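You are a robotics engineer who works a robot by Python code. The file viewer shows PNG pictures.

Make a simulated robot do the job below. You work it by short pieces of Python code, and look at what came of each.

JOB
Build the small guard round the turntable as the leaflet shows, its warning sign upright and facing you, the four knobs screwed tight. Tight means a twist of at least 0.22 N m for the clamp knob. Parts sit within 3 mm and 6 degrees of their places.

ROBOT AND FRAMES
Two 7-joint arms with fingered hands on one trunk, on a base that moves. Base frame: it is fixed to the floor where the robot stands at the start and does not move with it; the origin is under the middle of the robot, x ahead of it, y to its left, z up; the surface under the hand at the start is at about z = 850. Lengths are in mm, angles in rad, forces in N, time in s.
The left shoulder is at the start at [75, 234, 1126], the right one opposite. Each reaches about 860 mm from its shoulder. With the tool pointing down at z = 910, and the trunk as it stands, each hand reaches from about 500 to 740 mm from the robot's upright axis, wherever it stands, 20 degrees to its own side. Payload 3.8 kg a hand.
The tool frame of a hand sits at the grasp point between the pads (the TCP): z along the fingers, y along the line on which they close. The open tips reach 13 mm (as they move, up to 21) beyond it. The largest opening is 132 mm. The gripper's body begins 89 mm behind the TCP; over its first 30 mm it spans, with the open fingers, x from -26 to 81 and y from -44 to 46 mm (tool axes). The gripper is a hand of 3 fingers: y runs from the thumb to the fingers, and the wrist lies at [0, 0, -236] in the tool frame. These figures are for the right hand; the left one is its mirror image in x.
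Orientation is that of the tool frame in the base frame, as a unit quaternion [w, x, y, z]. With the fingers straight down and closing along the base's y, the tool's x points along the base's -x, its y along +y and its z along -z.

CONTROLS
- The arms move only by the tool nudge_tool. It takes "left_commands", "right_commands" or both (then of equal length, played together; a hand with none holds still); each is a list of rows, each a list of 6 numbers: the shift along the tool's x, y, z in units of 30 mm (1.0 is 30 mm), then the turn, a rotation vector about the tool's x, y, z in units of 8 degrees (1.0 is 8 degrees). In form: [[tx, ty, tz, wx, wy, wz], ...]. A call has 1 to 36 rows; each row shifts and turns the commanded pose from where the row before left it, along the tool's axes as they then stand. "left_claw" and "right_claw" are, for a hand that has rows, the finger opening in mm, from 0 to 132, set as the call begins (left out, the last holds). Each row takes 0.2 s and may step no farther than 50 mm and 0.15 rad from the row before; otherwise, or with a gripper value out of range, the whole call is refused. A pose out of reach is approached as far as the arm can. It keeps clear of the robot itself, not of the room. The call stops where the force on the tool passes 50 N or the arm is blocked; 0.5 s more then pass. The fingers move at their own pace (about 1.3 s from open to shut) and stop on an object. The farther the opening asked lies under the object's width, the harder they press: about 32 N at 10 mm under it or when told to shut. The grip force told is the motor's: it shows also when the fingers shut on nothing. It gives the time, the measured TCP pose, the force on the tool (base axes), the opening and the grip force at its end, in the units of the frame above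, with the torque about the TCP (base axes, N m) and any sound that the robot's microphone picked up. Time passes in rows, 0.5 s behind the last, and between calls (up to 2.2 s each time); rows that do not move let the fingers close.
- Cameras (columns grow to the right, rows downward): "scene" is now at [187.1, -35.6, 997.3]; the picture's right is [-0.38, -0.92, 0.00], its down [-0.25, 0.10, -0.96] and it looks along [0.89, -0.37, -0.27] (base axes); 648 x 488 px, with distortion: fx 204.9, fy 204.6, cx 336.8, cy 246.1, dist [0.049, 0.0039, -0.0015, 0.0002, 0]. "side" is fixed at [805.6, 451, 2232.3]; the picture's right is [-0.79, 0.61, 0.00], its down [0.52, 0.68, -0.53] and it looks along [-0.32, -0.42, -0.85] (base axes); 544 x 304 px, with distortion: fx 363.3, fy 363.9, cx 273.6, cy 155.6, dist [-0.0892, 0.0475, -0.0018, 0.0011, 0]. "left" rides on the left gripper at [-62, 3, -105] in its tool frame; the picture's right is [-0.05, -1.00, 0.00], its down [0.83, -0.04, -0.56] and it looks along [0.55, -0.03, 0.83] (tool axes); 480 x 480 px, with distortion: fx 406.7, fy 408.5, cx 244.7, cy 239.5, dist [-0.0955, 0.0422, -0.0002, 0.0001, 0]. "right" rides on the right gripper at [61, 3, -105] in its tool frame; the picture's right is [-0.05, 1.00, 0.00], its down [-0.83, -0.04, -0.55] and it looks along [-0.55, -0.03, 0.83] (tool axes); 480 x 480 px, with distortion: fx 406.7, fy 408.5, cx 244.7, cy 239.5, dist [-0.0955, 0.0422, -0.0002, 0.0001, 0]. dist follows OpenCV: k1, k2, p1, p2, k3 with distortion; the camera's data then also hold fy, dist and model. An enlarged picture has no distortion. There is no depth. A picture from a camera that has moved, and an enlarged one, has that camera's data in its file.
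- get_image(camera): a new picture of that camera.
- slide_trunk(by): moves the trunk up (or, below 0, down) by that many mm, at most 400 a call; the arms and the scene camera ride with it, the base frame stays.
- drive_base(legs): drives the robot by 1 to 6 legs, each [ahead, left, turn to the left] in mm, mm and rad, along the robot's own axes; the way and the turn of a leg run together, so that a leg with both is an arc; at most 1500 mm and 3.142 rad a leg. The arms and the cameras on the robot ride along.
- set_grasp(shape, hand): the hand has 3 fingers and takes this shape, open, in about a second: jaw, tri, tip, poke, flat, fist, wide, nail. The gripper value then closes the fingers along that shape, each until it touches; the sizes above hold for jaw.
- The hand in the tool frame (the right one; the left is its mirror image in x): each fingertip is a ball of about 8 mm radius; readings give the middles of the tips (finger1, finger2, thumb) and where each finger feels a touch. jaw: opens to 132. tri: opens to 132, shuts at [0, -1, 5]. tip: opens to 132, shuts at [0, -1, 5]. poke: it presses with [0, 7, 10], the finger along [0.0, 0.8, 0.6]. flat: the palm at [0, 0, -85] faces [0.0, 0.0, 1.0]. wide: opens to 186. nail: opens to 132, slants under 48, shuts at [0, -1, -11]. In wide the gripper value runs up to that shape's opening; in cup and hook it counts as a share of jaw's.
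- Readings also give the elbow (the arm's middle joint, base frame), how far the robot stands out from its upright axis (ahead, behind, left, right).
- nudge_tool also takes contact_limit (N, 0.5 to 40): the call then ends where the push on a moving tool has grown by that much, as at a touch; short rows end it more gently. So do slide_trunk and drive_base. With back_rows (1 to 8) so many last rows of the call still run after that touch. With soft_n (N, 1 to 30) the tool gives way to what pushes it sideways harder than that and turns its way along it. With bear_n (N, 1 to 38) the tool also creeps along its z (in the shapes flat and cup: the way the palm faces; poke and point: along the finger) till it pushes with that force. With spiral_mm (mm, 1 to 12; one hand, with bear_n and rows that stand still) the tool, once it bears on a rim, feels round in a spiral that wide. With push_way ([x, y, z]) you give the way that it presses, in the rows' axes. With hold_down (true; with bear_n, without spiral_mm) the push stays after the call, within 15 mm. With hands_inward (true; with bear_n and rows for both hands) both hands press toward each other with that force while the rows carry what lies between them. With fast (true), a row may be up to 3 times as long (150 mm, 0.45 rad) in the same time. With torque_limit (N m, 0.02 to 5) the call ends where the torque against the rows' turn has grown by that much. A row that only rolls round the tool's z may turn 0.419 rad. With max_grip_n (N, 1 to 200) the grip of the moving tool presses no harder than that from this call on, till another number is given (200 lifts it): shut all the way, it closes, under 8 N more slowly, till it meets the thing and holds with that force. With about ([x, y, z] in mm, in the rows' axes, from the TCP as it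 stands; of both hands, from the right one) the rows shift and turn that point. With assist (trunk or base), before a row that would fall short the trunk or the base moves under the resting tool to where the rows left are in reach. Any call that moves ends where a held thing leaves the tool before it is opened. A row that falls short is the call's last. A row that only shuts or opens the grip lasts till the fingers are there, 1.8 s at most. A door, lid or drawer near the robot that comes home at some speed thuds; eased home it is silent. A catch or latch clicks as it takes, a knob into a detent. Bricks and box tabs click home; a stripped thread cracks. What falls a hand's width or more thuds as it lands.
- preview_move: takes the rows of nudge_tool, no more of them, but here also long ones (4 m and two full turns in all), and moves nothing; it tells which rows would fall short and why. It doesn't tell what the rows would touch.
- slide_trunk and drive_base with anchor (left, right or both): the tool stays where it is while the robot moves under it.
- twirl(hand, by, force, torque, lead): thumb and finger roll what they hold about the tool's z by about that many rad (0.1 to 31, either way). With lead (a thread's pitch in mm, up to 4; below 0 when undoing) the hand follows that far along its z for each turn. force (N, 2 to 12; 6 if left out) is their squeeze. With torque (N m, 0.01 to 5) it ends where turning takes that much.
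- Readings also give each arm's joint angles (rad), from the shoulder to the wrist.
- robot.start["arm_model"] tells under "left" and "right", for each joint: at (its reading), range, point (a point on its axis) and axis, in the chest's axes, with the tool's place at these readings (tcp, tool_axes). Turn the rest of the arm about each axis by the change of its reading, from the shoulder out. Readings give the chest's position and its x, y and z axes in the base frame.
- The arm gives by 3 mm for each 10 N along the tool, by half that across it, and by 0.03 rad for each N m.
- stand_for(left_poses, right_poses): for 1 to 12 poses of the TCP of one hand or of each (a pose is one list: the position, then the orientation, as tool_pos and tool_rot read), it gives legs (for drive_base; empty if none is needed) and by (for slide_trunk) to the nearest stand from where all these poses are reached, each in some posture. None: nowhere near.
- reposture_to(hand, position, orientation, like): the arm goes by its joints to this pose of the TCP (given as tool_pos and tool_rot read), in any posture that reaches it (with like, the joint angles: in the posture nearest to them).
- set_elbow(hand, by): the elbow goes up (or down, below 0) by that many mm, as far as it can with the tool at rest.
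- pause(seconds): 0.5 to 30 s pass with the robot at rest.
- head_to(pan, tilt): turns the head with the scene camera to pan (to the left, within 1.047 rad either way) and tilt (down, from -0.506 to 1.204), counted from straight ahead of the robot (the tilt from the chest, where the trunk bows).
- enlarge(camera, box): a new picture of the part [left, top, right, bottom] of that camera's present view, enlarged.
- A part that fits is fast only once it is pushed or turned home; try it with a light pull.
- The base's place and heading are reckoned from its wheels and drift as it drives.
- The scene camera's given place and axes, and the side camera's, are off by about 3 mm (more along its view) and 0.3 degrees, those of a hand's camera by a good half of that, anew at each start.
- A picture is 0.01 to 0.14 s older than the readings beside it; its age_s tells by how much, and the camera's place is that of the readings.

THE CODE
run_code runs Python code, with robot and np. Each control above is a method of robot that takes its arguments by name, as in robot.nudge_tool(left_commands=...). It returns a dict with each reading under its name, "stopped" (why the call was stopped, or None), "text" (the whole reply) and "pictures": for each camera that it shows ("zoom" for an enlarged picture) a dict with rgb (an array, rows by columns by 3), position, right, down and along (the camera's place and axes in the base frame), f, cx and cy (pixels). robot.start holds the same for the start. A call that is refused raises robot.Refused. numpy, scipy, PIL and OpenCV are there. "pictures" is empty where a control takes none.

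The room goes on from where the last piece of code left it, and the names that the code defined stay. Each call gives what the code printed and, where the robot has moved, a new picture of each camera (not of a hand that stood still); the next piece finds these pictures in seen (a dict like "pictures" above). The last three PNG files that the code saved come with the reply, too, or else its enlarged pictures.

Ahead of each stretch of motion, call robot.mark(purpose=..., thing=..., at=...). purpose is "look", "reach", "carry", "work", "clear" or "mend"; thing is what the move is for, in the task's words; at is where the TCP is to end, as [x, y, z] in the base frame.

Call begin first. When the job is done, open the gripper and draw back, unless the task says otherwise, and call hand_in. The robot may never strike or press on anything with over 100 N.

Request:
begin()

```text
The code runs in /workdir/runs/start0.
clock: 0.0
left_tool_pos: [432.9, -73.8, 986.8]
left_tool_rot: [0.0, 0.0, 1.0, 0.001]
left_ft_force: [-0.1, 0.1, -0.3]
left_ft_torque: [-0.01, 0.02, 0.01]
left_gripper_width: 131.8
left_grip_force: 0.1
left_shape: jaw
left_fingertips: [[-11.9, 73.9, 4.9], [11.5, 74.4, 5.5], [-0.2, -74.3, 4.0]]
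left_joint angles: [2.005, 0.463, -1.087, 1.56, -1.492, 1.785, -0.026]
left_elbow: [397.0, 214.8, 1156.6]
right_tool_pos: [304.6, -433.4, 1276.9]
right_tool_rot: [0.002, 0.001, 1.0, 0.001]
right_ft_force: [-0.7, 0.2, 1.0]
right_ft_torque: [0.01, 0.02, 0.0]
right_gripper_width: 131.8
right_grip_force: 0.1
right_shape: jaw
right_fingertips: [[12.1, 74.2, 4.9], [-11.6, 73.9, 5.1], [-0.8, -74.7, 3.2]]
right_joint angles: [0.747, 2.534, -0.037, 1.412, -0.661, 2.009, 1.651]
right_elbow: [45.4, -437.1, 1364.2]
trunk travel left (down, up): [-413.0, 68.0]
robot x, y, heading: [1.7, 2.3, 0.003]
stands out: [520.0, 280.0, 305.0, 519.0]
chest position: [29.2, -0.3, 1115.4]
chest axes: [[0.9275, 0.0, -0.3738], [0.0, 1.0, 0.0], [0.3738, 0.0, 0.9275]]
head pan, tilt: [-0.391, 0.271]
at 0 s; pictures: scene, right, left, side
```

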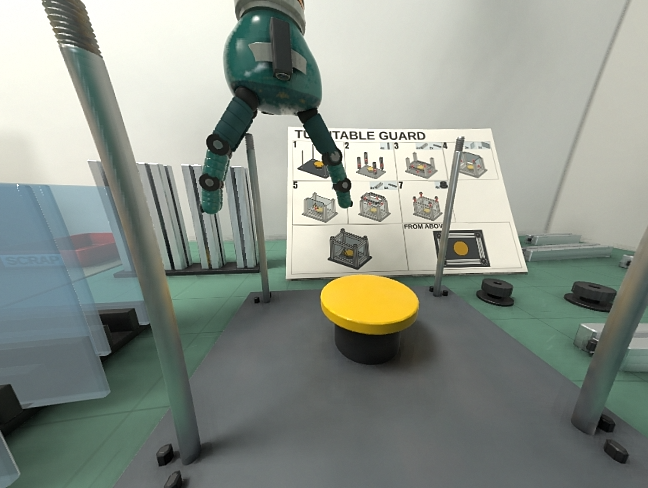

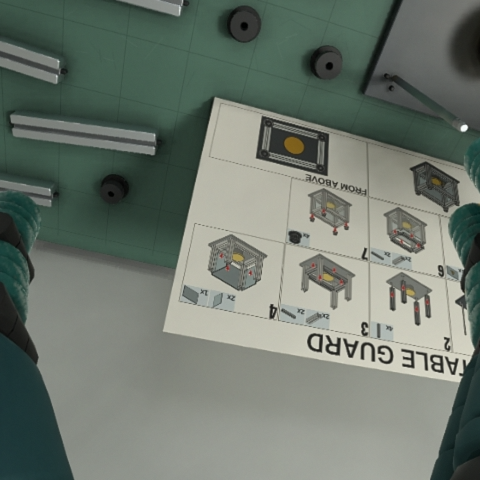

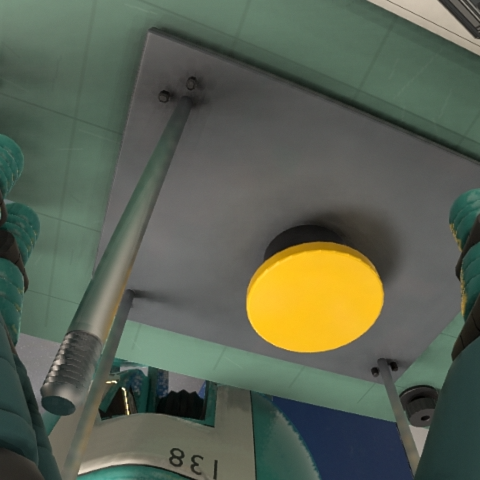

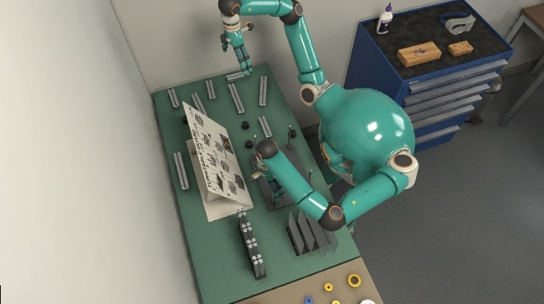

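```python
import json
from PIL import Image
print(robot.start.keys())
for k,v in robot.start.items():
    if k not in ('pictures','text'): print(k, v)
for k,p in robot.start['pictures'].items():
    print(k,{a:b for a,b in p.items() if a!='rgb'}, p['rgb'].shape)
r=robot.enlarge(camera='scene',box=[280,120,530,285])
print({a:b for a,b in r['pictures']['zoom'].items() if a!='rgb'}, r['pictures']['zoom']['rgb'].shape)
```

```text
dict_keys(['stopped', 'text', 'clock', 'left_tool_pos', 'left_tool_rot', 'left_ft_force', 'left_ft_torque', 'left_gripper_width', 'left_grip_force', 'left_shape', 'left_fingertips', 'left_joint angles', 'left_elbow', 'right_tool_pos', 'right_tool_rot', 'right_ft_force', 'right_ft_torque', 'right_gripper_width', 'right_grip_force', 'right_shape', 'right_fingertips', 'right_joint angles', 'right_elbow', 'trunk travel left (down, up)', 'robot x, y, heading', 'stands out', 'chest position', 'chest axes', 'head pan, tilt', 'pictures', 'arm_model'])
stopped None
clock 0.0
left_tool_pos [432.9, -73.8, 986.8]
left_tool_rot [0.0, 0.0, 1.0, 0.001]
left_ft_force [-0.1, 0.1, -0.3]
left_ft_torque [-0.01, 0.02, 0.01]
left_gripper_width 131.8
left_grip_force 0.1
left_shape jaw
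left_fingertips [[-11.9, 73.9, 4.9], [11.5, 74.4, 5.5], [-0.2, -74.3, 4.0]]
left_joint angles [2.005, 0.463, -1.087, 1.56, -1.492, 1.785, -0.026]
left_elbow [397.0, 214.8, 1156.6]
right_tool_pos [304.6, -433.4, 1276.9]
right_tool_rot [0.002, 0.001, 1.0, 0.001]
right_ft_force [-0.7, 0.2, 1.0]
right_ft_torque [0.01, 0.02, 0.0]
right_gripper_width 131.8
right_grip_force 0.1
right_shape jaw
right_fingertips [[12.1, 74.2, 4.9], [-11.6, 73.9, 5.1], [-0.8, -74.7, 3.2]]
right_joint angles [0.747, 2.534, -0.037, 1.412, -0.661, 2.009, 1.651]
right_elbow [45.4, -437.1, 1364.2]
trunk travel left (down, up) [-413.0, 68.0]
robot x, y, heading [1.7, 2.3, 0.003]
stands out [520.0, 280.0, 305.0, 519.0]
chest position [29.2, -0.3, 1115.4]
chest axes [[0.9275, 0.0, -0.3738], [0.0, 1.0, 0.0], [0.3738, 0.0, 0.9275]]
head pan, tilt [-0.391, 0.271]
arm_model {'left': {'at': [2.00538, 0.46321, -1.08717, 1.56085, -1.49295, 1.78565, -0.02548], 'range': [[-1.15192, 2.96706], [-0.40143, 2.56563], [-2.56563, 2.56563], [0.03491, 2.51327], [-2.86234, 2.86234], [-2.00713, 2.00713], [-3.00197, 3.00197]], 'point': [[20.0, 173.9, 0.0], [38.5, 234.3, 27.7], [125.1, 237.5, 70.7], [325.1, 215.9, 177.1], [346.2, 124.1, 209.9], [334.8, -73.5, 251.8], [355.4, -73.5, 200.8]], 'axis': [[0.0, -0.9553, -0.2955], [-0.421, -0.2681, 0.8666], [-0.895, -0.0324, -0.4448], [0.4412, -0.2104, -0.8724], [0.0564, 0.9767, -0.207], [0.9273, 0.0256, 0.3736], [-0.3737, 0.0, 0.9276]], 'slides': [False, False, False, False, False, False, False], 'tcp': [423.1, -73.5, 32.6], 'tool_axes': [[-0.9276, 0.0, -0.3737], [0.0, 1.0, 0.0], [0.3737, 0.0, -0.9276]]}, 'right': {'at': [0.747, 2.53387, -0.03718, 1.41215, -0.66078, 2.0094, 1.65126], 'range': [[-1.15192, 2.96706], [-0.40143, 2.56563], [-2.56563, 2.56563], [0.03491, 2.51327], [-2.86234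, 2.86234], [-2.00713, 2.00713], [-3.00197, 3.00197]], 'point': [[20.0, -173.9, 0.0], [33.9, -241.3, 5.2], [-6.6, -301.2, 69.4], [-78.7, -435.9, 238.2], [-29.9, -447.9, 324.3], [107.2, -433.3, 472.4], [127.8, -433.3, 421.4]], 'axis': [[0.0, -0.9553, 0.2955], [-0.7337, -0.2008, -0.6491], [-0.4182, -0.6195, 0.6644], [-0.5078, 0.7659, 0.3945], [0.6776, 0.0723, 0.7319], [-0.0744, 0.9968, -0.0296], [0.3746, 0.0005, -0.9272]], 'slides': [False, False, False, False, False, False, False], 'tcp': [195.8, -433.2, 253.3], 'tool_axes': [[-0.9272, 0.0002, -0.3746], [0.0, 1.0, 0.0005], [0.3746, 0.0005, -0.9272]]}}
scene {'position': array([187.1, -35.6, 997.3]), 'right': array([-0.3808, -0.9247,  0.    ]), 'down': array([-0.2477,  0.102 , -0.9635]), 'along': array([ 0.8909, -0.3668, -0.2679]), 'f': 204.9, 'cx': 336.8, 'cy': 246.1, 'fy': 204.6, 'dist': array([ 0.049 ,  0.0039, -0.0015,  0.0002,  0.    ]), 'model': 'radial', 'age_s': 0.034} (488, 648, 3)
right {'position': array([ 242.5, -429. , 1382.2]), 'right': array([0.0531, 0.9986, 0.001 ]), 'down': array([ 0.8297, -0.0446,  0.5565]), 'along': array([ 0.5557, -0.0287, -0.8308]), 'f': 406.7, 'cx': 244.7, 'cy': 239.5, 'fy': 408.5, 'dist': array([-0.0955,  0.0422, -0.0002,  0.0001,  0.    ]), 'model': 'radial', 'age_s': 0.049} (480, 480, 3)
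left {'position': array([ 494.2,  -70.4, 1092.5]), 'right': array([ 0.052 , -0.9986,  0.0014]), 'down': array([-0.8311, -0.0424,  0.5545]), 'along': array([-0.5538, -0.0299, -0.8321]), 'f': 406.7, 'cx': 244.7, 'cy': 239.5, 'fy': 408.5, 'dist': array([-0.0955,  0.0422, -0.0002,  0.0001,  0.    ]), 'model': 'radial', 'age_s': 0.02} (480, 480, 3)
side {'position': array([ 805.6,  451. , 2232.3]), 'right': array([-0.7935,  0.6085,  0.    ]), 'down': array([ 0.5179,  0.6753, -0.5251]), 'along': array([-0.3195, -0.4166, -0.8511]), 'f': 363.3, 'cx': 273.6, 'cy': 155.6, 'fy': 363.9, 'dist': array([-0.0892,  0.0475, -0.0018,  0.0011,  0.    ]), 'model': 'radial', 'age_s': 0.116} (304, 544, 3)
{'position': array([187.1, -35.6, 997.3]), 'right': array([-0.3808, -0.9247,  0.    ]), 'down': array([-0.2477,  0.102 , -0.9635]), 'along': array([ 0.8909, -0.3668, -0.2679]), 'f': 549.7, 'cx': 151.6, 'cy': 356.9, 'age_s': 0.034} (488, 648, 3)
at 0 s; pictures: 002_zoom.png
```

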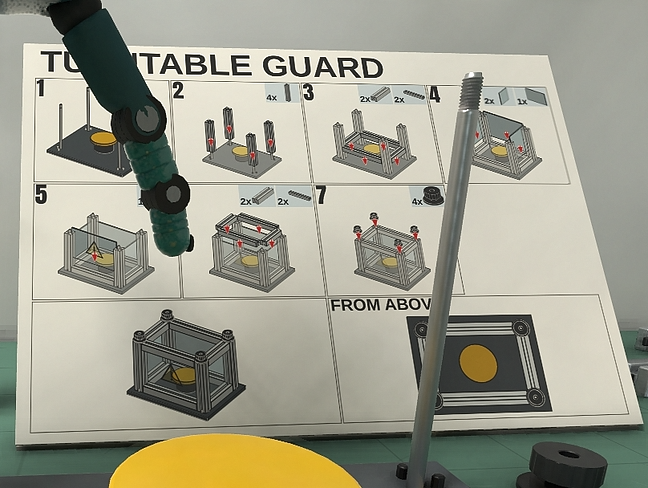

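```python
import cv2
def zoom(cam,box,name=None):
    r=robot.enlarge(camera=cam,box=[int(b) for b in box])
    p=r['pictures']['zoom']
    if name: Image.fromarray(p['rgb']).save(name)
    return p
z1=zoom('scene',[340,140,410,190],'a.png')
z2=zoom('scene',[395,140,500,215],'b.png')
z3=zoom('scene',[290,175,400,240],'c.png')
```

```text
at 0 s; pictures: a.png, b.png, c.png
```

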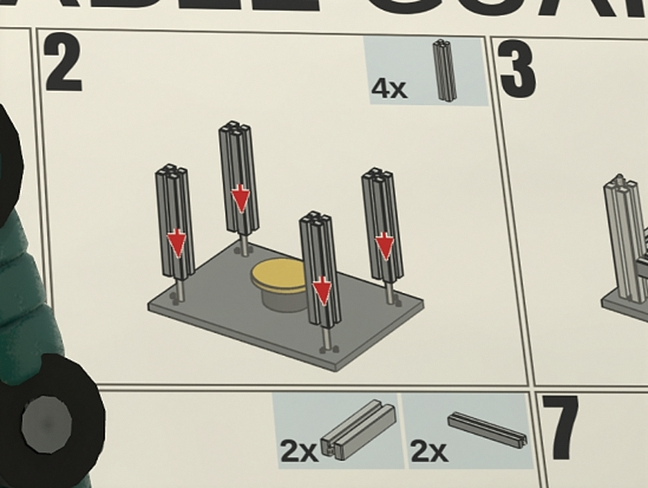

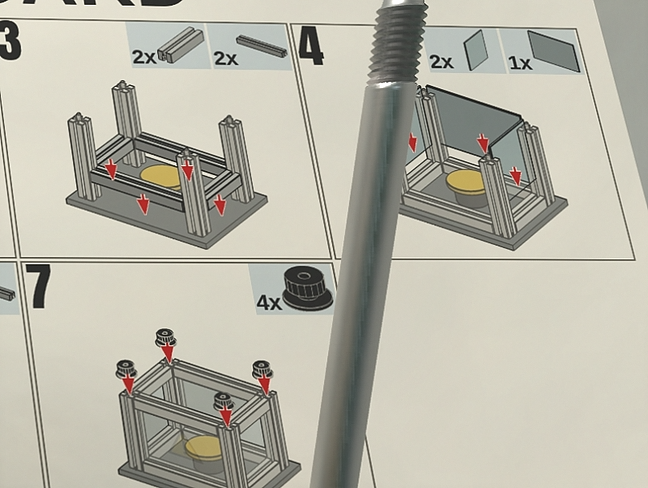

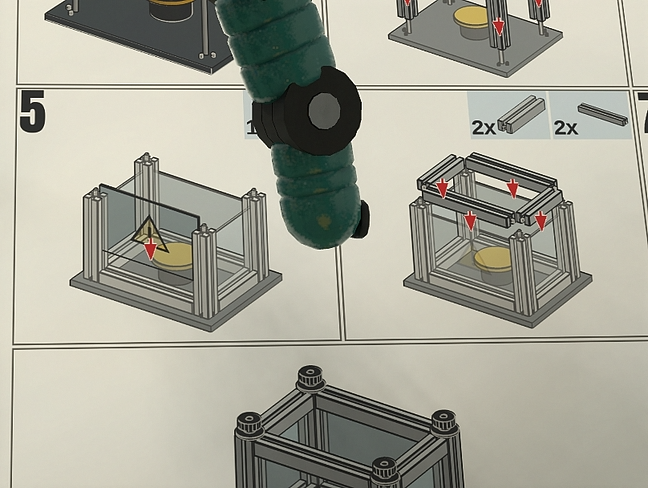

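```python
def rot180(p,name): Image.fromarray(p['rgb'][::-1,::-1]).save(name)
rot180(zoom('right',[170,210,290,330]),'a.png')
rot180(zoom('right',[270,230,390,350]),'b.png')
rot180(zoom('right',[355,170,480,295]),'c.png')
```

```text
at 0 s; pictures: a.png, b.png, c.png
```

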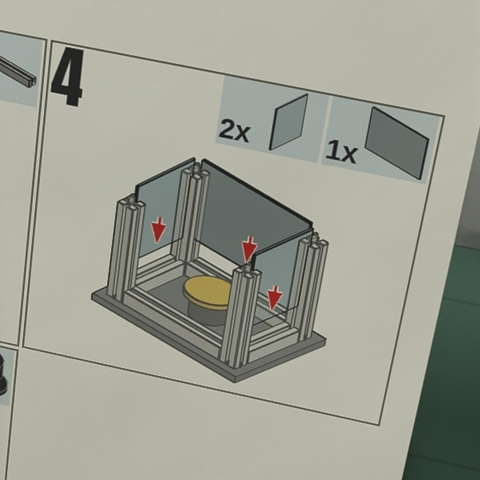

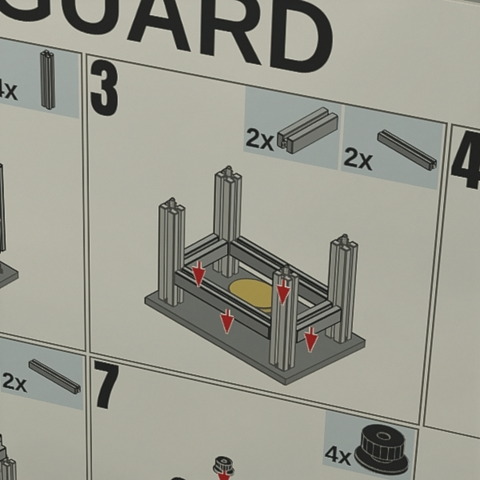

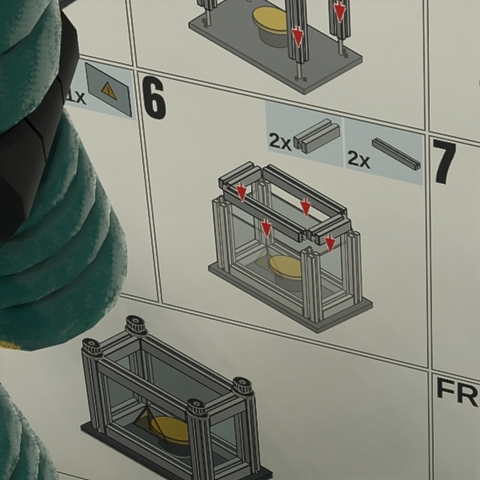

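```python
rot180(zoom('right',[245,100,340,190]),'a.png')
zoom('side',[150,55,330,190],'b.png')
zoom('side',[200,150,380,300],'c.png')
```

```text
at 0 s; pictures: a.png, b.png, c.png
```

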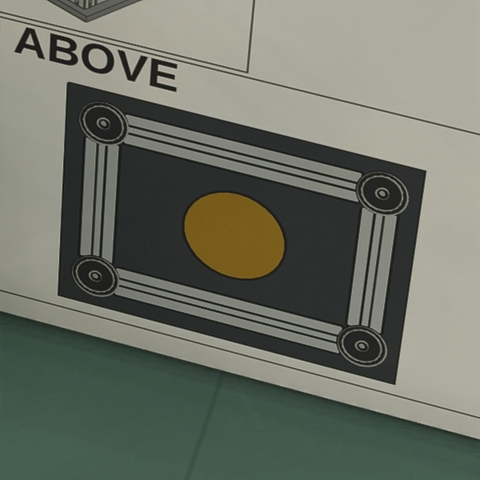

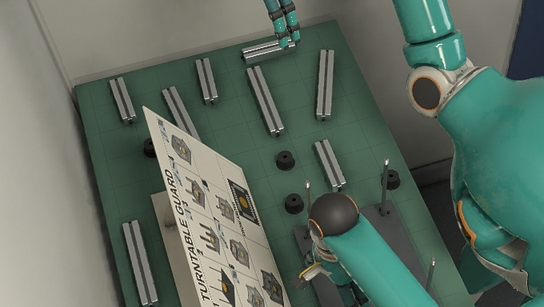

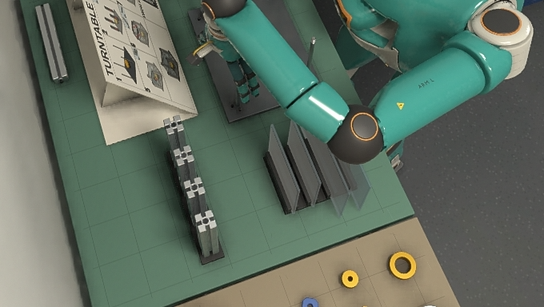

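```python
zoom('scene',[70,140,290,300],'a.png')
zoom('scene',[0,170,220,420],'b.png')
zoom('right',[0,0,220,220],'c.png')
```

```text
at 0 s; pictures: a.png, b.png, c.png
```

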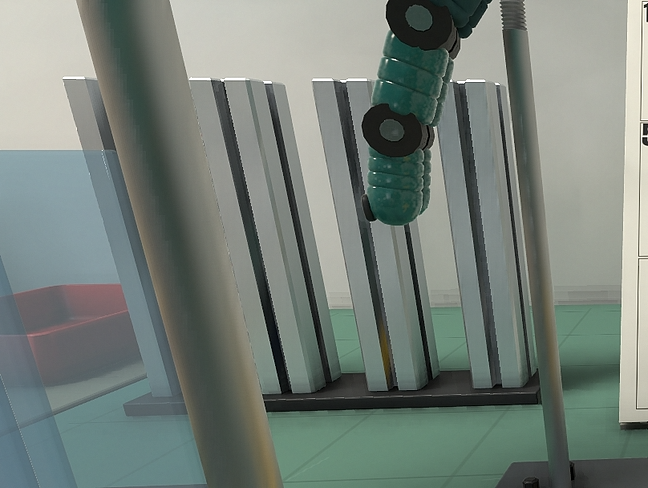

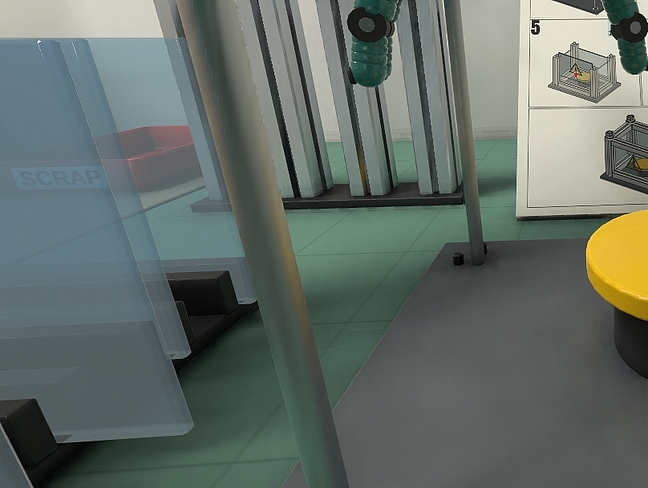

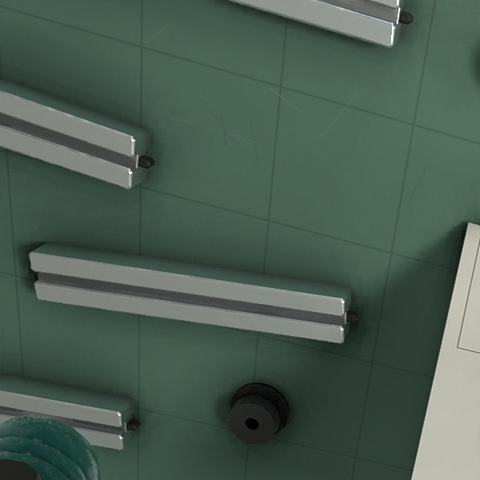

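```python
from scipy.spatial.transform import Rotation as Rot
from scipy.optimize import least_squares
np.set_printoptions(precision=2,suppress=True,linewidth=160)
def camK(p):
    K=np.array([[p['f'],0,p['cx']],[0,p.get('fy',p['f']),p['cy']],[0,0,1.]])
    d=np.array(p['dist'],float) if 'dist' in p else np.zeros(5)
    R=np.array([p['right'],p['down'],p['along']],float)
    U,S,Vt=np.linalg.svd(R); R=U@Vt
    return K,d,R,np.array(p['position'],float)
def ray(p,uv):
    K,d,R,c=camK(p)
    xy=cv2.undistortPointsIter(np.array([[uv]],float),K,d,None,None,(cv2.TERM_CRITERIA_COUNT|cv2.TERM_CRITERIA_EPS,50,1e-9))[0,0]
    v=R.T@np.array([xy[0],xy[1],1.]); return c,v/np.linalg.norm(v)
def onz(p,uv,z):
    c,v=ray(p,uv); return c+v*(z-c[2])/v[2]
def proj(p,X):
    K,d,R,c=camK(p); X=np.atleast_2d(np.array(X,float))
    Y=(X-c)@R.T
    return cv2.projectPoints(Y,np.zeros(3),np.zeros(3),K,d)[0][:,0]
def tri(*obs):
    A=np.zeros((3,3));b=np.zeros(3);rs=[]
    for p,uv in obs:
        c,v=ray(p,uv);M=np.eye(3)-np.outer(v,v);A+=M;b+=M@c;rs.append((c,M))
    X=np.linalg.solve(A,b)
    return X,np.array([np.linalg.norm(M@(X-c)) for c,M in rs])
S0=dict(robot.start['pictures'])
zs1=zoom('side',[160,70,250,140],'a.png')
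zs2=zoom('side',[220,55,310,150],'b.png')
zs3=zoom('side',[230,195,340,285],'c.png')
```

```text
at 0 s; pictures: a.png, b.png, c.png
```

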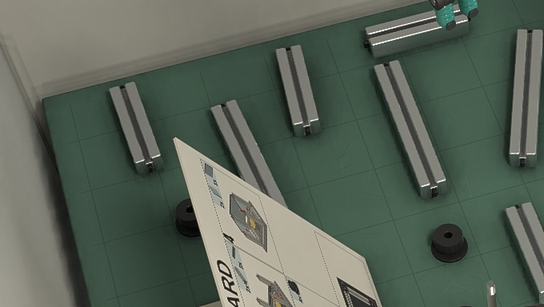

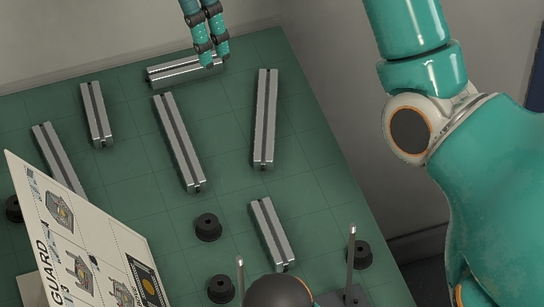

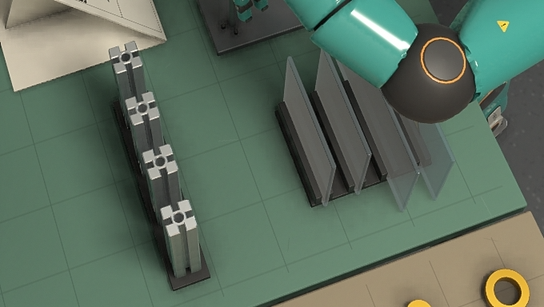

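```python
zl1=zoom('left',[135,20,235,120],'a.png')
zl2=zoom('left',[350,330,450,430],'b.png')
zl3=zoom('left',[20,320,130,430],'c.png')
sc,le,ri,sd=S0['scene'],S0['left'],S0['right'],S0['side']
print('A',tri((sc,(190,458)),(le,(127,295))))
print('B',tri((sc,(266,300)),(le,(186,102))))
print('Btop',tri((sc,(249,135)),(le,(57,405))))
print('C',tri((sc,(437,294)),(ri,(389,77))))
print('Ctop',tri((sc,(461,138)),(ri,(464,128))))
print('D',tri((sc,(584,427)),(le,(383,362))))
```

```text
A (array([288.21,   5.14, 863.86]), array([1.75, 1.75]))
B (array([432.02, -41.4 , 864.22]), array([0.16, 0.16]))
Btop (array([ 428.13,  -41.14, 1048.13]), array([1.98, 1.98]))
C (array([ 362.2 , -253.36,  861.7 ]), array([3.53, 3.53]))
Ctop (array([ 361.62, -246.23, 1046.77]), array([0.54, 0.54]))
D (array([ 222.24, -203.77,  863.38]), array([1.13, 1.13]))
at 0 s; pictures: a.png, b.png, c.png
```

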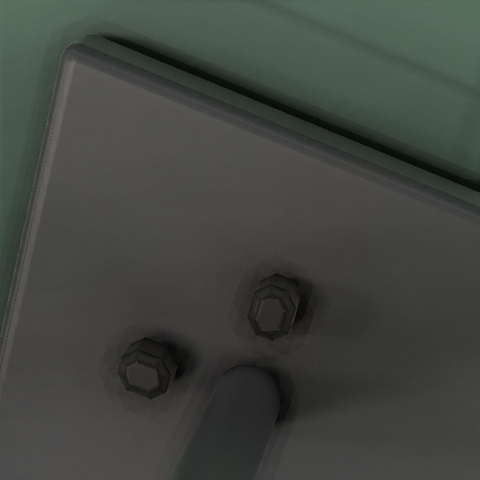

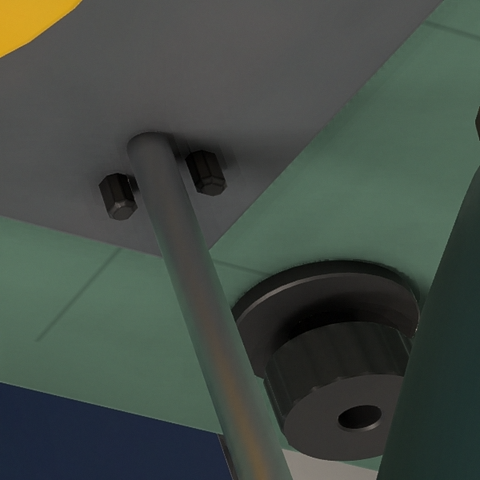

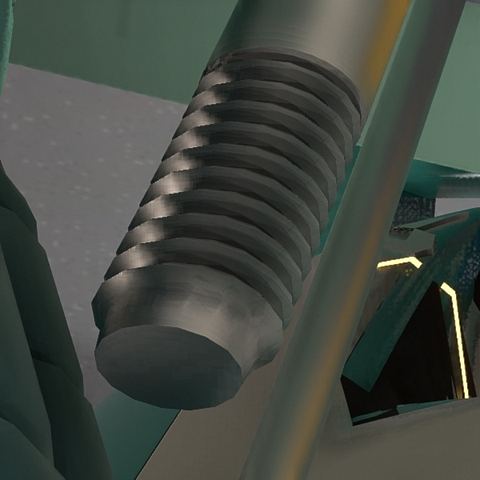

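```python
zr1=zoom('right',[0,90,170,230],'a.png')
zr2=zoom('right',[210,0,370,100],'b.png')
zr3=zoom('scene',[460,220,648,380],'c.png')
for nm,uv in dict(k1=(449,236),k2=(190,213)).items(): print(nm,onz(zs1,uv,875))
for nm,uv in dict(k1=(208,220),k3=(221,282),k4=(359,249)).items(): print(nm,onz(zs2,uv,875))
print(tri((zs1,(449,236)),(ri,(244,26))))
print(tri((zs2,(221,282)),(ri,(326,65))))
for nm,(a,b) in dict(s1=((122,85),(149,161)),l1=((224,103),(262,190)),s2=((288,47),(305,121)),l2=((387,63),(433,183)),s3=((366,33),(460,15))).items():
    A,B=onz(zs1,a,880),onz(zs1,b,880);print(nm,A,B,np.linalg.norm(A-B))
for nm,(a,b) in dict(l3=((268,70),(263,162)),s4=((259,200),(284,260))).items():
    A,B=onz(zs2,a,880),onz(zs2,b,880);print(nm,A,B,np.linalg.norm(A-B))
print('l4',onz(sd,(177,153),880),onz(sd,(185,187),880))
for uv in [(125,57),(141,107),(159,161),(179,218)]: print('post',onz(zs3,uv,1025))
```

```text
k1 [ 294.76 -432.42  875.  ]
k2 [ 499.3  -628.25  875.  ]
k1 [ 293.01 -435.78  875.  ]
k3 [ 340.65 -336.48  875.  ]
k4 [ 152.06 -263.    875.  ]
(array([ 293.55, -432.56,  873.81]), array([0.99, 0.99]))
(array([ 339.95, -337.08,  873.65]), array([0.3, 0.3]))
s1 [ 469.11 -830.72  880.  ] [ 499.82 -714.38  880.  ] 120.31881036193752
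l1 [ 390.85 -736.72  880.  ] [ 422.32 -603.94  880.  ] 136.46098800559454
s2 [ 287.98 -765.33  880.  ] [ 332.49 -658.53  880.  ] 115.70807528635153
l2 [ 210.85 -674.93  880.  ] [ 269.1  -498.64  880.  ] 185.6613356091463
s3 [ 204.09 -728.73  880.  ] [ 100.53 -685.48  880.  ] 112.23371163771982
l3 [  51.07 -615.32  880.  ] [ 168.06 -470.62  880.  ] 186.0786526900028
s4 [ 215.07 -416.97  880.  ] [ 250.29 -309.93  880.  ] 112.67993165357326
l4 [ 628.95 -481.59  880.  ] [ 685.59 -314.09  880.  ]
post [ 587.8   -22.65 1025.  ]
post [ 606.46   33.33 1025.  ]
post [ 625.11   91.47 1025.  ]
post [ 643.07  150.5  1025.  ]
at 0 s; pictures: a.png, b.png, c.png
```

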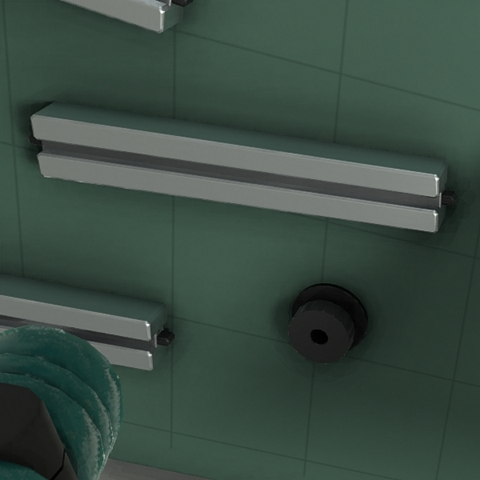

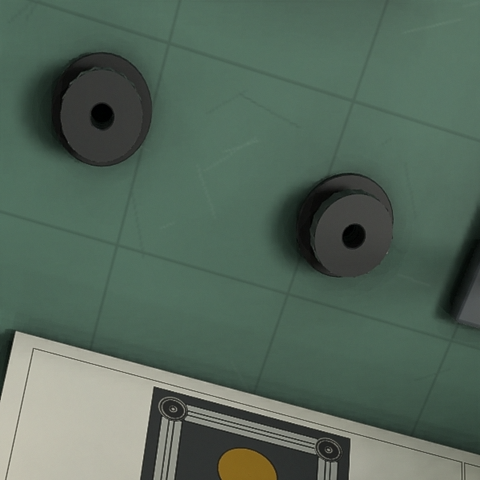

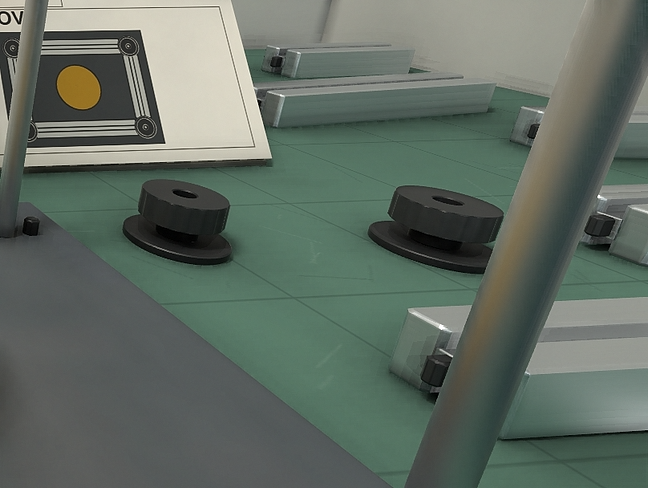

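```python
robot.mark(purpose='look',thing='panels and posts',at=[432.9,-73.8,986.8])
r=robot.head_to(pan=0.65,tilt=0.0)
print(r['text'])
```

```text
clock: 1.7
left_tool_pos: [432.9, -73.8, 986.8]
left_tool_rot: [0.0, 0.0, 1.0, 0.001]
left_ft_force: [-0.3, 0.2, 0.1]
left_ft_torque: [-0.01, 0.01, -0.03]
left_gripper_width: 131.8
left_grip_force: 0.0
left_shape: jaw
left_fingertips: [[-11.9, 73.9, 4.9], [11.5, 74.4, 5.5], [-0.2, -74.3, 4.0]]
left_joint angles: [2.005, 0.463, -1.087, 1.56, -1.492, 1.785, -0.026]
left_elbow: [397.0, 214.8, 1156.6]
right_tool_pos: [304.7, -433.4, 1276.9]
right_tool_rot: [0.002, 0.001, 1.0, 0.001]
right_ft_force: [0.8, -0.1, 0.2]
right_ft_torque: [0.0, -0.05, -0.01]
right_gripper_width: 131.8
right_grip_force: 0.0
right_shape: jaw
right_fingertips: [[12.1, 74.2, 4.9], [-11.6, 73.9, 5.1], [-0.8, -74.7, 3.2]]
right_joint angles: [0.747, 2.534, -0.037, 1.412, -0.661, 2.009, 1.651]
right_elbow: [45.4, -437.1, 1364.2]
trunk travel left (down, up): [-413.0, 68.0]
robot x, y, heading: [1.7, 2.3, 0.003]
stands out: [520.0, 280.0, 305.0, 519.0]
chest position: [29.2, -0.3, 1115.4]
chest axes: [[0.9275, 0.0, -0.3738], [0.0, 1.0, 0.0], [0.3738, 0.0, 0.9275]]
head pan, tilt: [0.651, 0.0]
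at 2 s; pictures: scene, side
```

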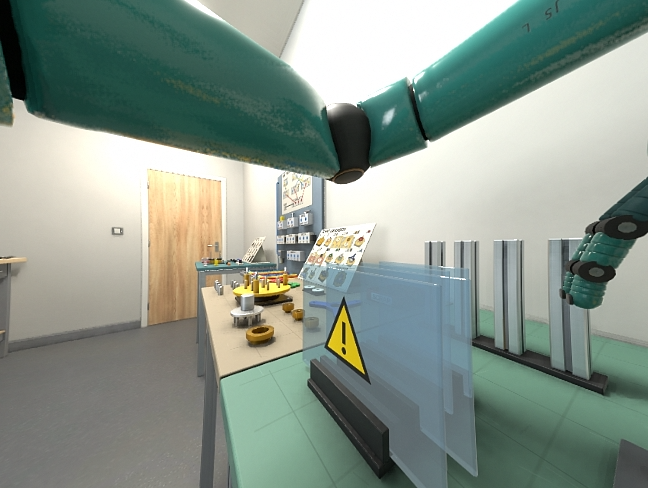

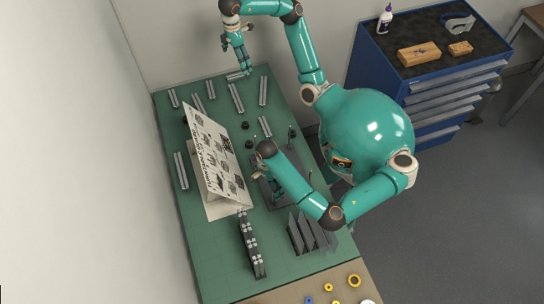

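```python
S1=dict(seen)
print({a:b for a,b in S1['scene'].items() if a!='rgb'})
zp1=zoom('scene',[270,240,520,488],'a.png')
zp2=zoom('scene',[410,220,630,400],'b.png')
zp3=zoom('side',[275,195,345,265],'c.png')
```

```text
{'position': array([ 172.4,   54.5, 1022.4]), 'right': array([ 0.61, -0.8 ,  0.  ]), 'down': array([ 0.,  0., -1.]), 'along': array([0.8 , 0.61, 0.  ]), 'f': 204.9, 'cx': 336.8, 'cy': 246.1, 'fy': 204.6, 'dist': array([ 0.05,  0.  , -0.  ,  0.  ,  0.  ]), 'model': 'radial', 'age_s': 0.025}
at 2 s; pictures: a.png, b.png, c.png
```

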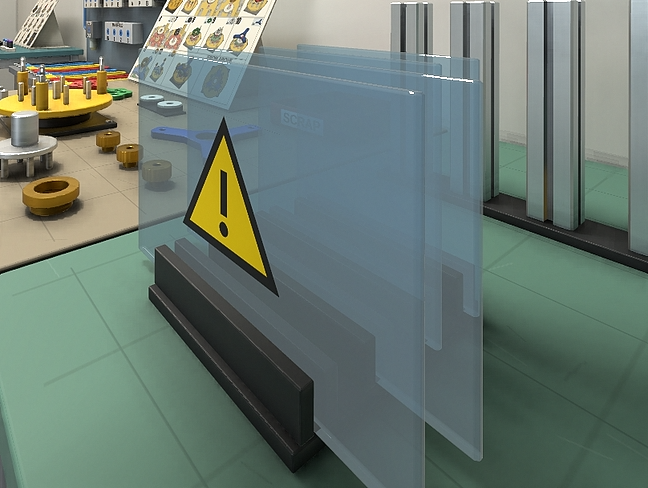

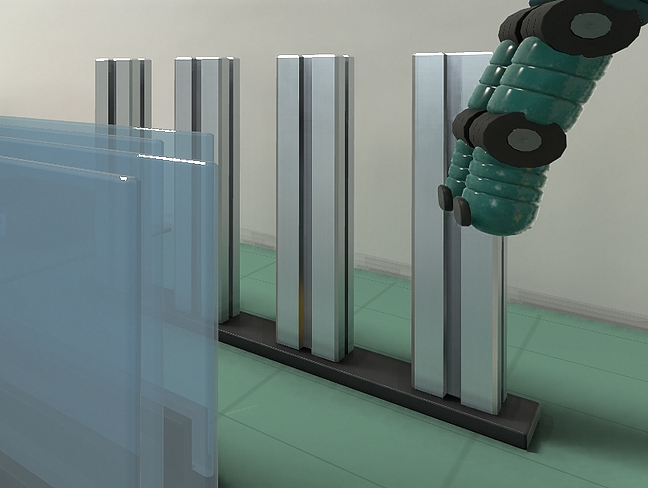

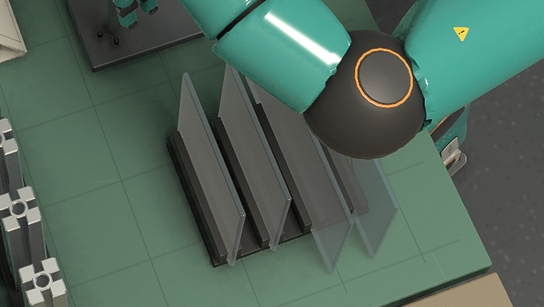

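```python
robot.mark(purpose='look',thing='rails and knobs',at=[304.6,-433.4,1276.9])
r=robot.head_to(pan=-1.0,tilt=0.27)
p=robot.get_image(camera='scene')['pictures']['scene']; S2={'scene':p}
print({a:b for a,b in p.items() if a!='rgb'})
zq1=zoom('scene',[330,200,560,380],'a.png')
```

```text
{'position': array([165.8, -67.1, 997.4]), 'right': array([-0.72, -0.7 ,  0.  ]), 'down': array([-0.19,  0.19, -0.96]), 'along': array([ 0.67, -0.69, -0.27]), 'f': 204.9, 'cx': 336.8, 'cy': 246.1, 'fy': 204.6, 'dist': array([ 0.05,  0.  , -0.  ,  0.  ,  0.  ]), 'model': 'radial', 'age_s': 0.03}
at 4 s; pictures: scene, side, a.png
```

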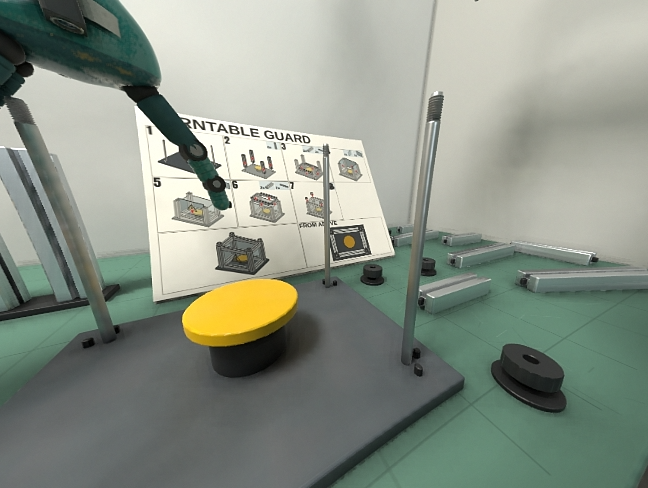

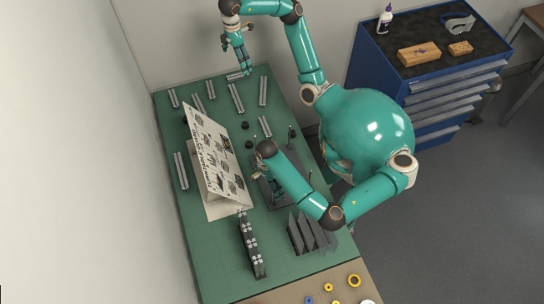

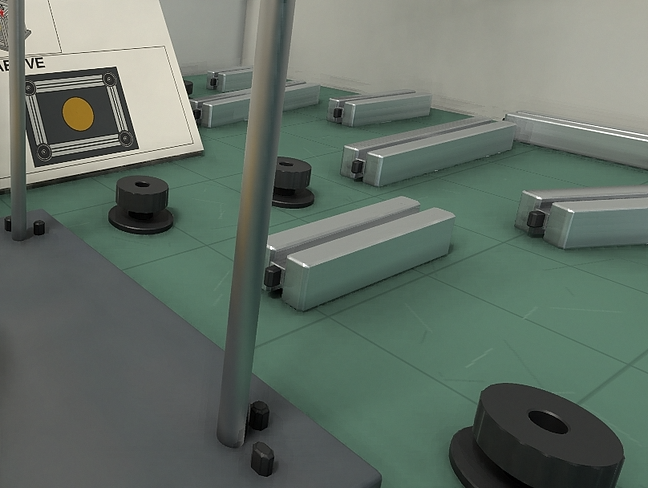

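```python
print(r['head pan, tilt'])
zt1=zoom('side',[130,20,400,170],'a.png')
zt2=zoom('side',[290,0,544,200],'b.png')
for nm,uv in dict(fr=(268,62),fl=(361,254),br=(151,94),bl=(203,303)).items(): print(nm,onz(sd,uv,850))
print('leaflet bottom',onz(sc,(286,278),851),onz(sc,(527,272),851))
print('leaflet top L',tri((sc,(287,128)),(sd,(200,168))))
print('leaflet top R',tri((sc,(492,129)),(sd,(182,102)),(ri,(163,332))))
print('leaflet rear foot',onz(sd,(208,221),851),onz(sd,(200,147),851))
```

```text
[-0.801, 0.271]
fr [ -46.43 -709.43  850.  ]
fl [290.49 334.69 850.  ]
br [ 556.96 -893.06  850.  ]
bl [872.56 116.68 850.  ]
leaflet bottom [518.61 -78.52 851.  ] [ 384.71 -481.96  851.  ]
leaflet top L (array([ 643.73, -154.94, 1134.92]), array([42.3, 42.3]))
leaflet top R (array([ 522.89, -521.88, 1112.57]), array([1.55, 0.88, 0.89]))
leaflet rear foot [ 686.7  -140.34  851.  ] [ 525.06 -465.46  851.  ]
at 4 s; pictures: a.png, b.png
```

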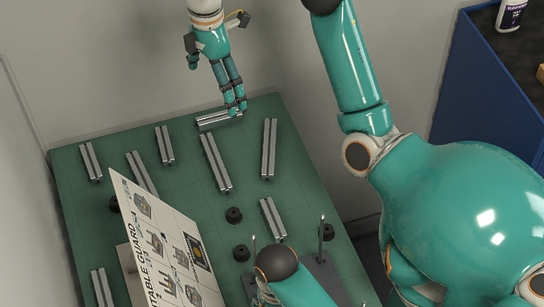

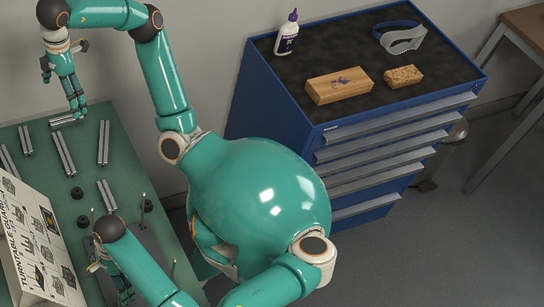

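```python
AM=robot.start['arm_model']
def rotv(ax,a):
    ax=np.array(ax,float);ax/=np.linalg.norm(ax)
    K=np.array([[0,-ax[2],ax[1]],[ax[2],0,-ax[0]],[-ax[1],ax[0],0]])
    return np.eye(3)+np.sin(a)*K+(1-np.cos(a))*K@K
def q2R(q): return Rot.from_quat([q[1],q[2],q[3],q[0]]).as_matrix()
def R2q(R):
    q=Rot.from_matrix(R).as_quat(); return [float(q[3]),float(q[0]),float(q[1]),float(q[2])]
def orth(R):
    U,S,Vt=np.linalg.svd(np.array(R,float)); return U@Vt
def fk_chest(h,q):
    m=AM[h];R=np.eye(3);t=np.zeros(3);pts=[];axs=[]
    for i in range(7):
        p=np.array(m['point'][i]);a=np.array(m['axis'][i]);a=a/np.linalg.norm(a)
        pts.append(R@p+t);axs.append(R@a)
        Ri=rotv(a,q[i]-m['at'][i])
        t=R@(p-Ri@p)+t;R=R@Ri
    return R@np.array(m['tcp'])+t,R@orth(np.array(m['tool_axes']).T),np.array(pts),np.array(axs)
def chest_of(r): return np.array(r['chest position']),orth(np.array(r['chest axes']).T)
def fk(h,q,ch):
    p,R,pts,axs=fk_chest(h,q);c,C=ch
    return C@p+c,C@R,pts@C.T+c,axs@C.T
ch0=chest_of(robot.start)
for h in ('left','right'):
    p,R,pts,axs=fk(h,robot.start[h+'_joint angles'],ch0);print(h,p,R2q(R));print(pts);print(axs)
    print(np.linalg.norm(pts[3]-pts[1]),np.linalg.norm(pts[5]-pts[3]))
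zoom('side',[215,0,265,80],'a.png')
zoom('scene',[0,0,260,220],'b.png')
zoom('side',[165,130,255,225],'c.png')
```

```text
left [433.72 -73.99 987.37] [-0.0008168340090160799, 2.4624917483953203e-06, 0.9999995742828413, -0.0004291972439082209]
[[  47.75  173.6  1107.92]
 [  75.26  234.   1126.69]
 [ 171.66  237.19 1134.16]
 [ 396.94  215.57 1158.  ]
 [ 428.86  123.8  1180.53]
 [ 434.11  -73.79 1223.69]
 [ 434.07  -73.84 1168.69]]
[[-0.11 -0.96 -0.27]
 [-0.07 -0.27  0.96]
 [-1.   -0.03 -0.08]
 [ 0.08 -0.21 -0.97]
 [-0.03  0.98 -0.21]
 [ 1.    0.03 -0.  ]
 [ 0.    0.    1.  ]]
323.7259331571682 299.04270726638174
right [ 305.59 -433.51 1277.24] [0.0007606630946732929, 6.893557011452593e-06, 0.9999997046937933, 0.00010934560619344486]
[[  47.75 -174.2  1107.92]
 [  62.59 -241.6  1107.55]
 [  49.02 -301.49 1182.24]
 [  45.23 -436.16 1365.78]
 [ 122.66 -448.16 1427.41]
 [ 305.16 -433.55 1513.57]
 [ 305.24 -433.56 1458.57]]
[[ 0.11 -0.96  0.27]
 [-0.92 -0.2  -0.33]
 [-0.14 -0.62  0.77]
 [-0.32  0.77  0.56]
 [ 0.9   0.07  0.43]
 [-0.08  1.    0.  ]
 [ 0.    0.   -1.  ]]
323.78529950076745 299.02376195857664
at 4 s; pictures: a.png, b.png, c.png
```

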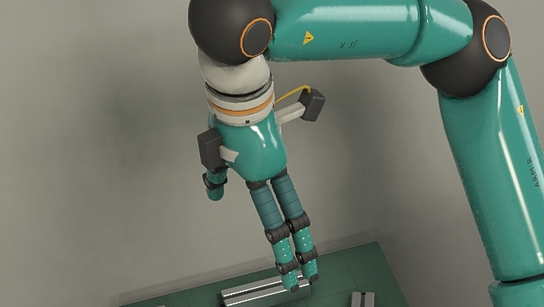

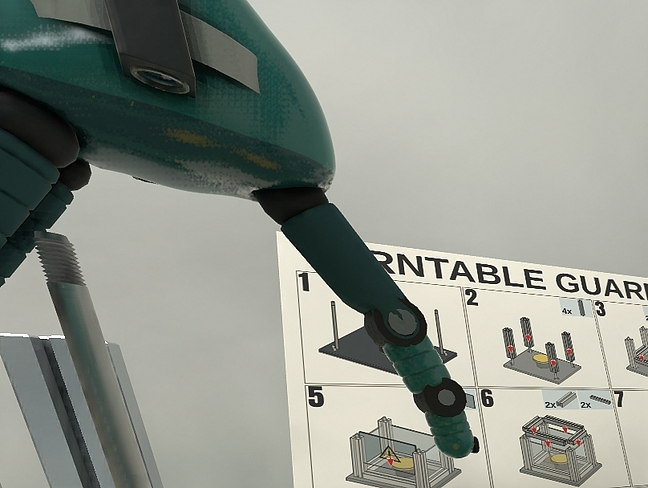

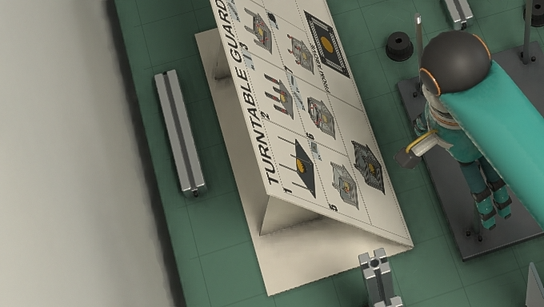

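```python
TH=-0.310; P0=np.array([325.5,-122.8])
def Rz(a): return rotv([0,0,1],a)
def T(u,v,z): 
    return np.array([*(P0+Rz(TH)[:2,:2]@np.array([u,v])),z])
def Ti(X):
    X=np.array(X,float); return np.array([*(Rz(-TH)[:2,:2]@(X[:2]-P0)),X[2]])
def Rdown(psi): return Rz(psi)@np.diag([-1.,1,-1])
def pose(p,R): return [float(x) for x in p]+R2q(R)
last=dict(robot.start); last.update(r)
def cur(h): return np.array(last[h+'_tool_pos']),q2R(last[h+'_tool_rot'])
def rows_between(p0,R0,p1,R1,n):
    rv=Rot.from_matrix(R0.T@R1).as_rotvec()/n; rows=[];R=R0.copy()
    for i in range(n):
        d=R.T@((p1-p0)/n); rows.append([*(d/30),*(rv/np.radians(8))]); R=R@Rot.from_rotvec(rv).as_matrix()
    return [[float(x) for x in rw] for rw in rows]
def prev(h,wps,n=3):
    p,R=cur(h);rows=[]
    for p1,R1 in wps:
        rows+=rows_between(p,R,np.array(p1,float),R1,n);p,R=np.array(p1,float),R1
    return robot.preview_move(**{h+'_commands':rows})
p,R=cur('left')
o=prev('left',[(p+[0,0,100],R),(T(-75,110,1210),Rdown(TH)),(T(-75,110,1010),Rdown(TH))]);print(o['text']);print(o.keys())
o=prev('left',[(p+[0,0,100],R),(T(-75,-110,1210),Rdown(TH)),(T(-75,-110,1010),Rdown(TH))]);print(o['text'])
o=prev('right',[(T(-75,0,1100),Rdown(TH+np.pi/2)),(T(-75,0,890),Rdown(TH+np.pi/2))]);print(o['text'])
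o=prev('right',[(T(-75,0,1100),Rdown(TH-np.pi/2)),(T(-75,0,890),Rdown(TH-np.pi/2))]);print(o['text'])
print(robot.stand_for(right_poses=[pose(T(400,-160,877),Rdown(TH+np.pi/2))]) ['text'])
print(robot.stand_for(right_poses=[pose(T(350,-570,877),Rdown(TH+np.pi/2))]) ['text'])
print(robot.stand_for(left_poses=[pose(T(su*75,sv*110,z),Rdown(TH)) for su in (-1,1) for sv in (-1,1) for z in (1010,1210)]+[pose(T(217,175,1010),Rdown(TH+np.pi/2)),pose(T(217,360,1010),Rdown(TH+np.pi/2))]) ['text'])
```

```text
every row is in reach
left fingertips at the last pose, as now bent (base frame): [[322.0, 72.0, 1005.0], [299.0, 79.0, 1005.0], [265.0, -66.0, 1006.0]]
dict_keys(['stopped', 'text', 'every row is in reach', 'left fingertips at the last pose, as now bent (base frame)', 'pictures'])
every row is in reach
left fingertips at the last pose, as now bent (base frame): [[255.0, -137.0, 1005.0], [232.0, -130.0, 1005.0], [198.0, -276.0, 1007.0]]
right hand would fall short: row 3, 4, 5, 6 (row 3: joint 2 at its end (1 is at the shoulder); short by 4.0 mm and 0.017 rad; the last pose is in reach with the trunk moved by 50.0 mm; with assist the robot looks for a place from which the rows are in reach)
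right fingertips at the last pose, as now bent (base frame): [[178.0, -89.0, 885.0], [185.0, -66.0, 885.0], [324.0, -123.0, 886.0]]
right hand would fall short: row 2, 3, 4, 5, 6 (row 2: joint 2, 7 at its end (1 is at the shoulder); short by 78.0 mm and 0.384 rad; the last pose is in reach with the trunk moved by 50.0 mm; with assist the robot looks for a place from which the rows are in reach)
right fingertips at the last pose, as now bent (base frame): [[326.0, -111.0, 884.0], [319.0, -134.0, 884.0], [181.0, -78.0, 886.0]]
legs: [[0.0, -75.0, 0.0], [0.0, 0.0, 0.524]]
by: 0.0
legs: [[0.0, -225.0, 0.0]]
by: 0.0
legs: [[0.0, 0.0, -0.524]]
by: 0.0
at 4 s; pictures: scene, side
```

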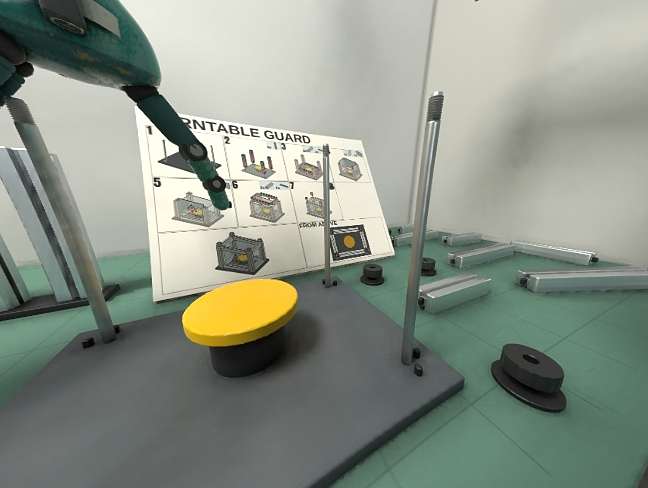

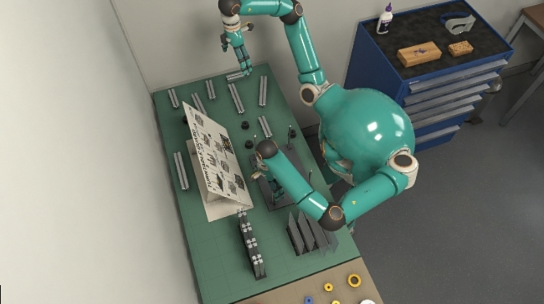

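```python
za=zoom('scene',[400,80,472,134],'a.png')
zb=zoom('scene',[480,335,584,415],'b.png')
zc=zoom('scene',[405,265,500,330],'c.png')
for z in (za,zb,zc): print(z['f'],z['cx'],z['cy'])
```

```text
1909.3 -567.0 1492.5
1285.6 -822.4 -521.4
1459.8 -479.9 -118.3
at 4 s; pictures: a.png, b.png, c.png
```

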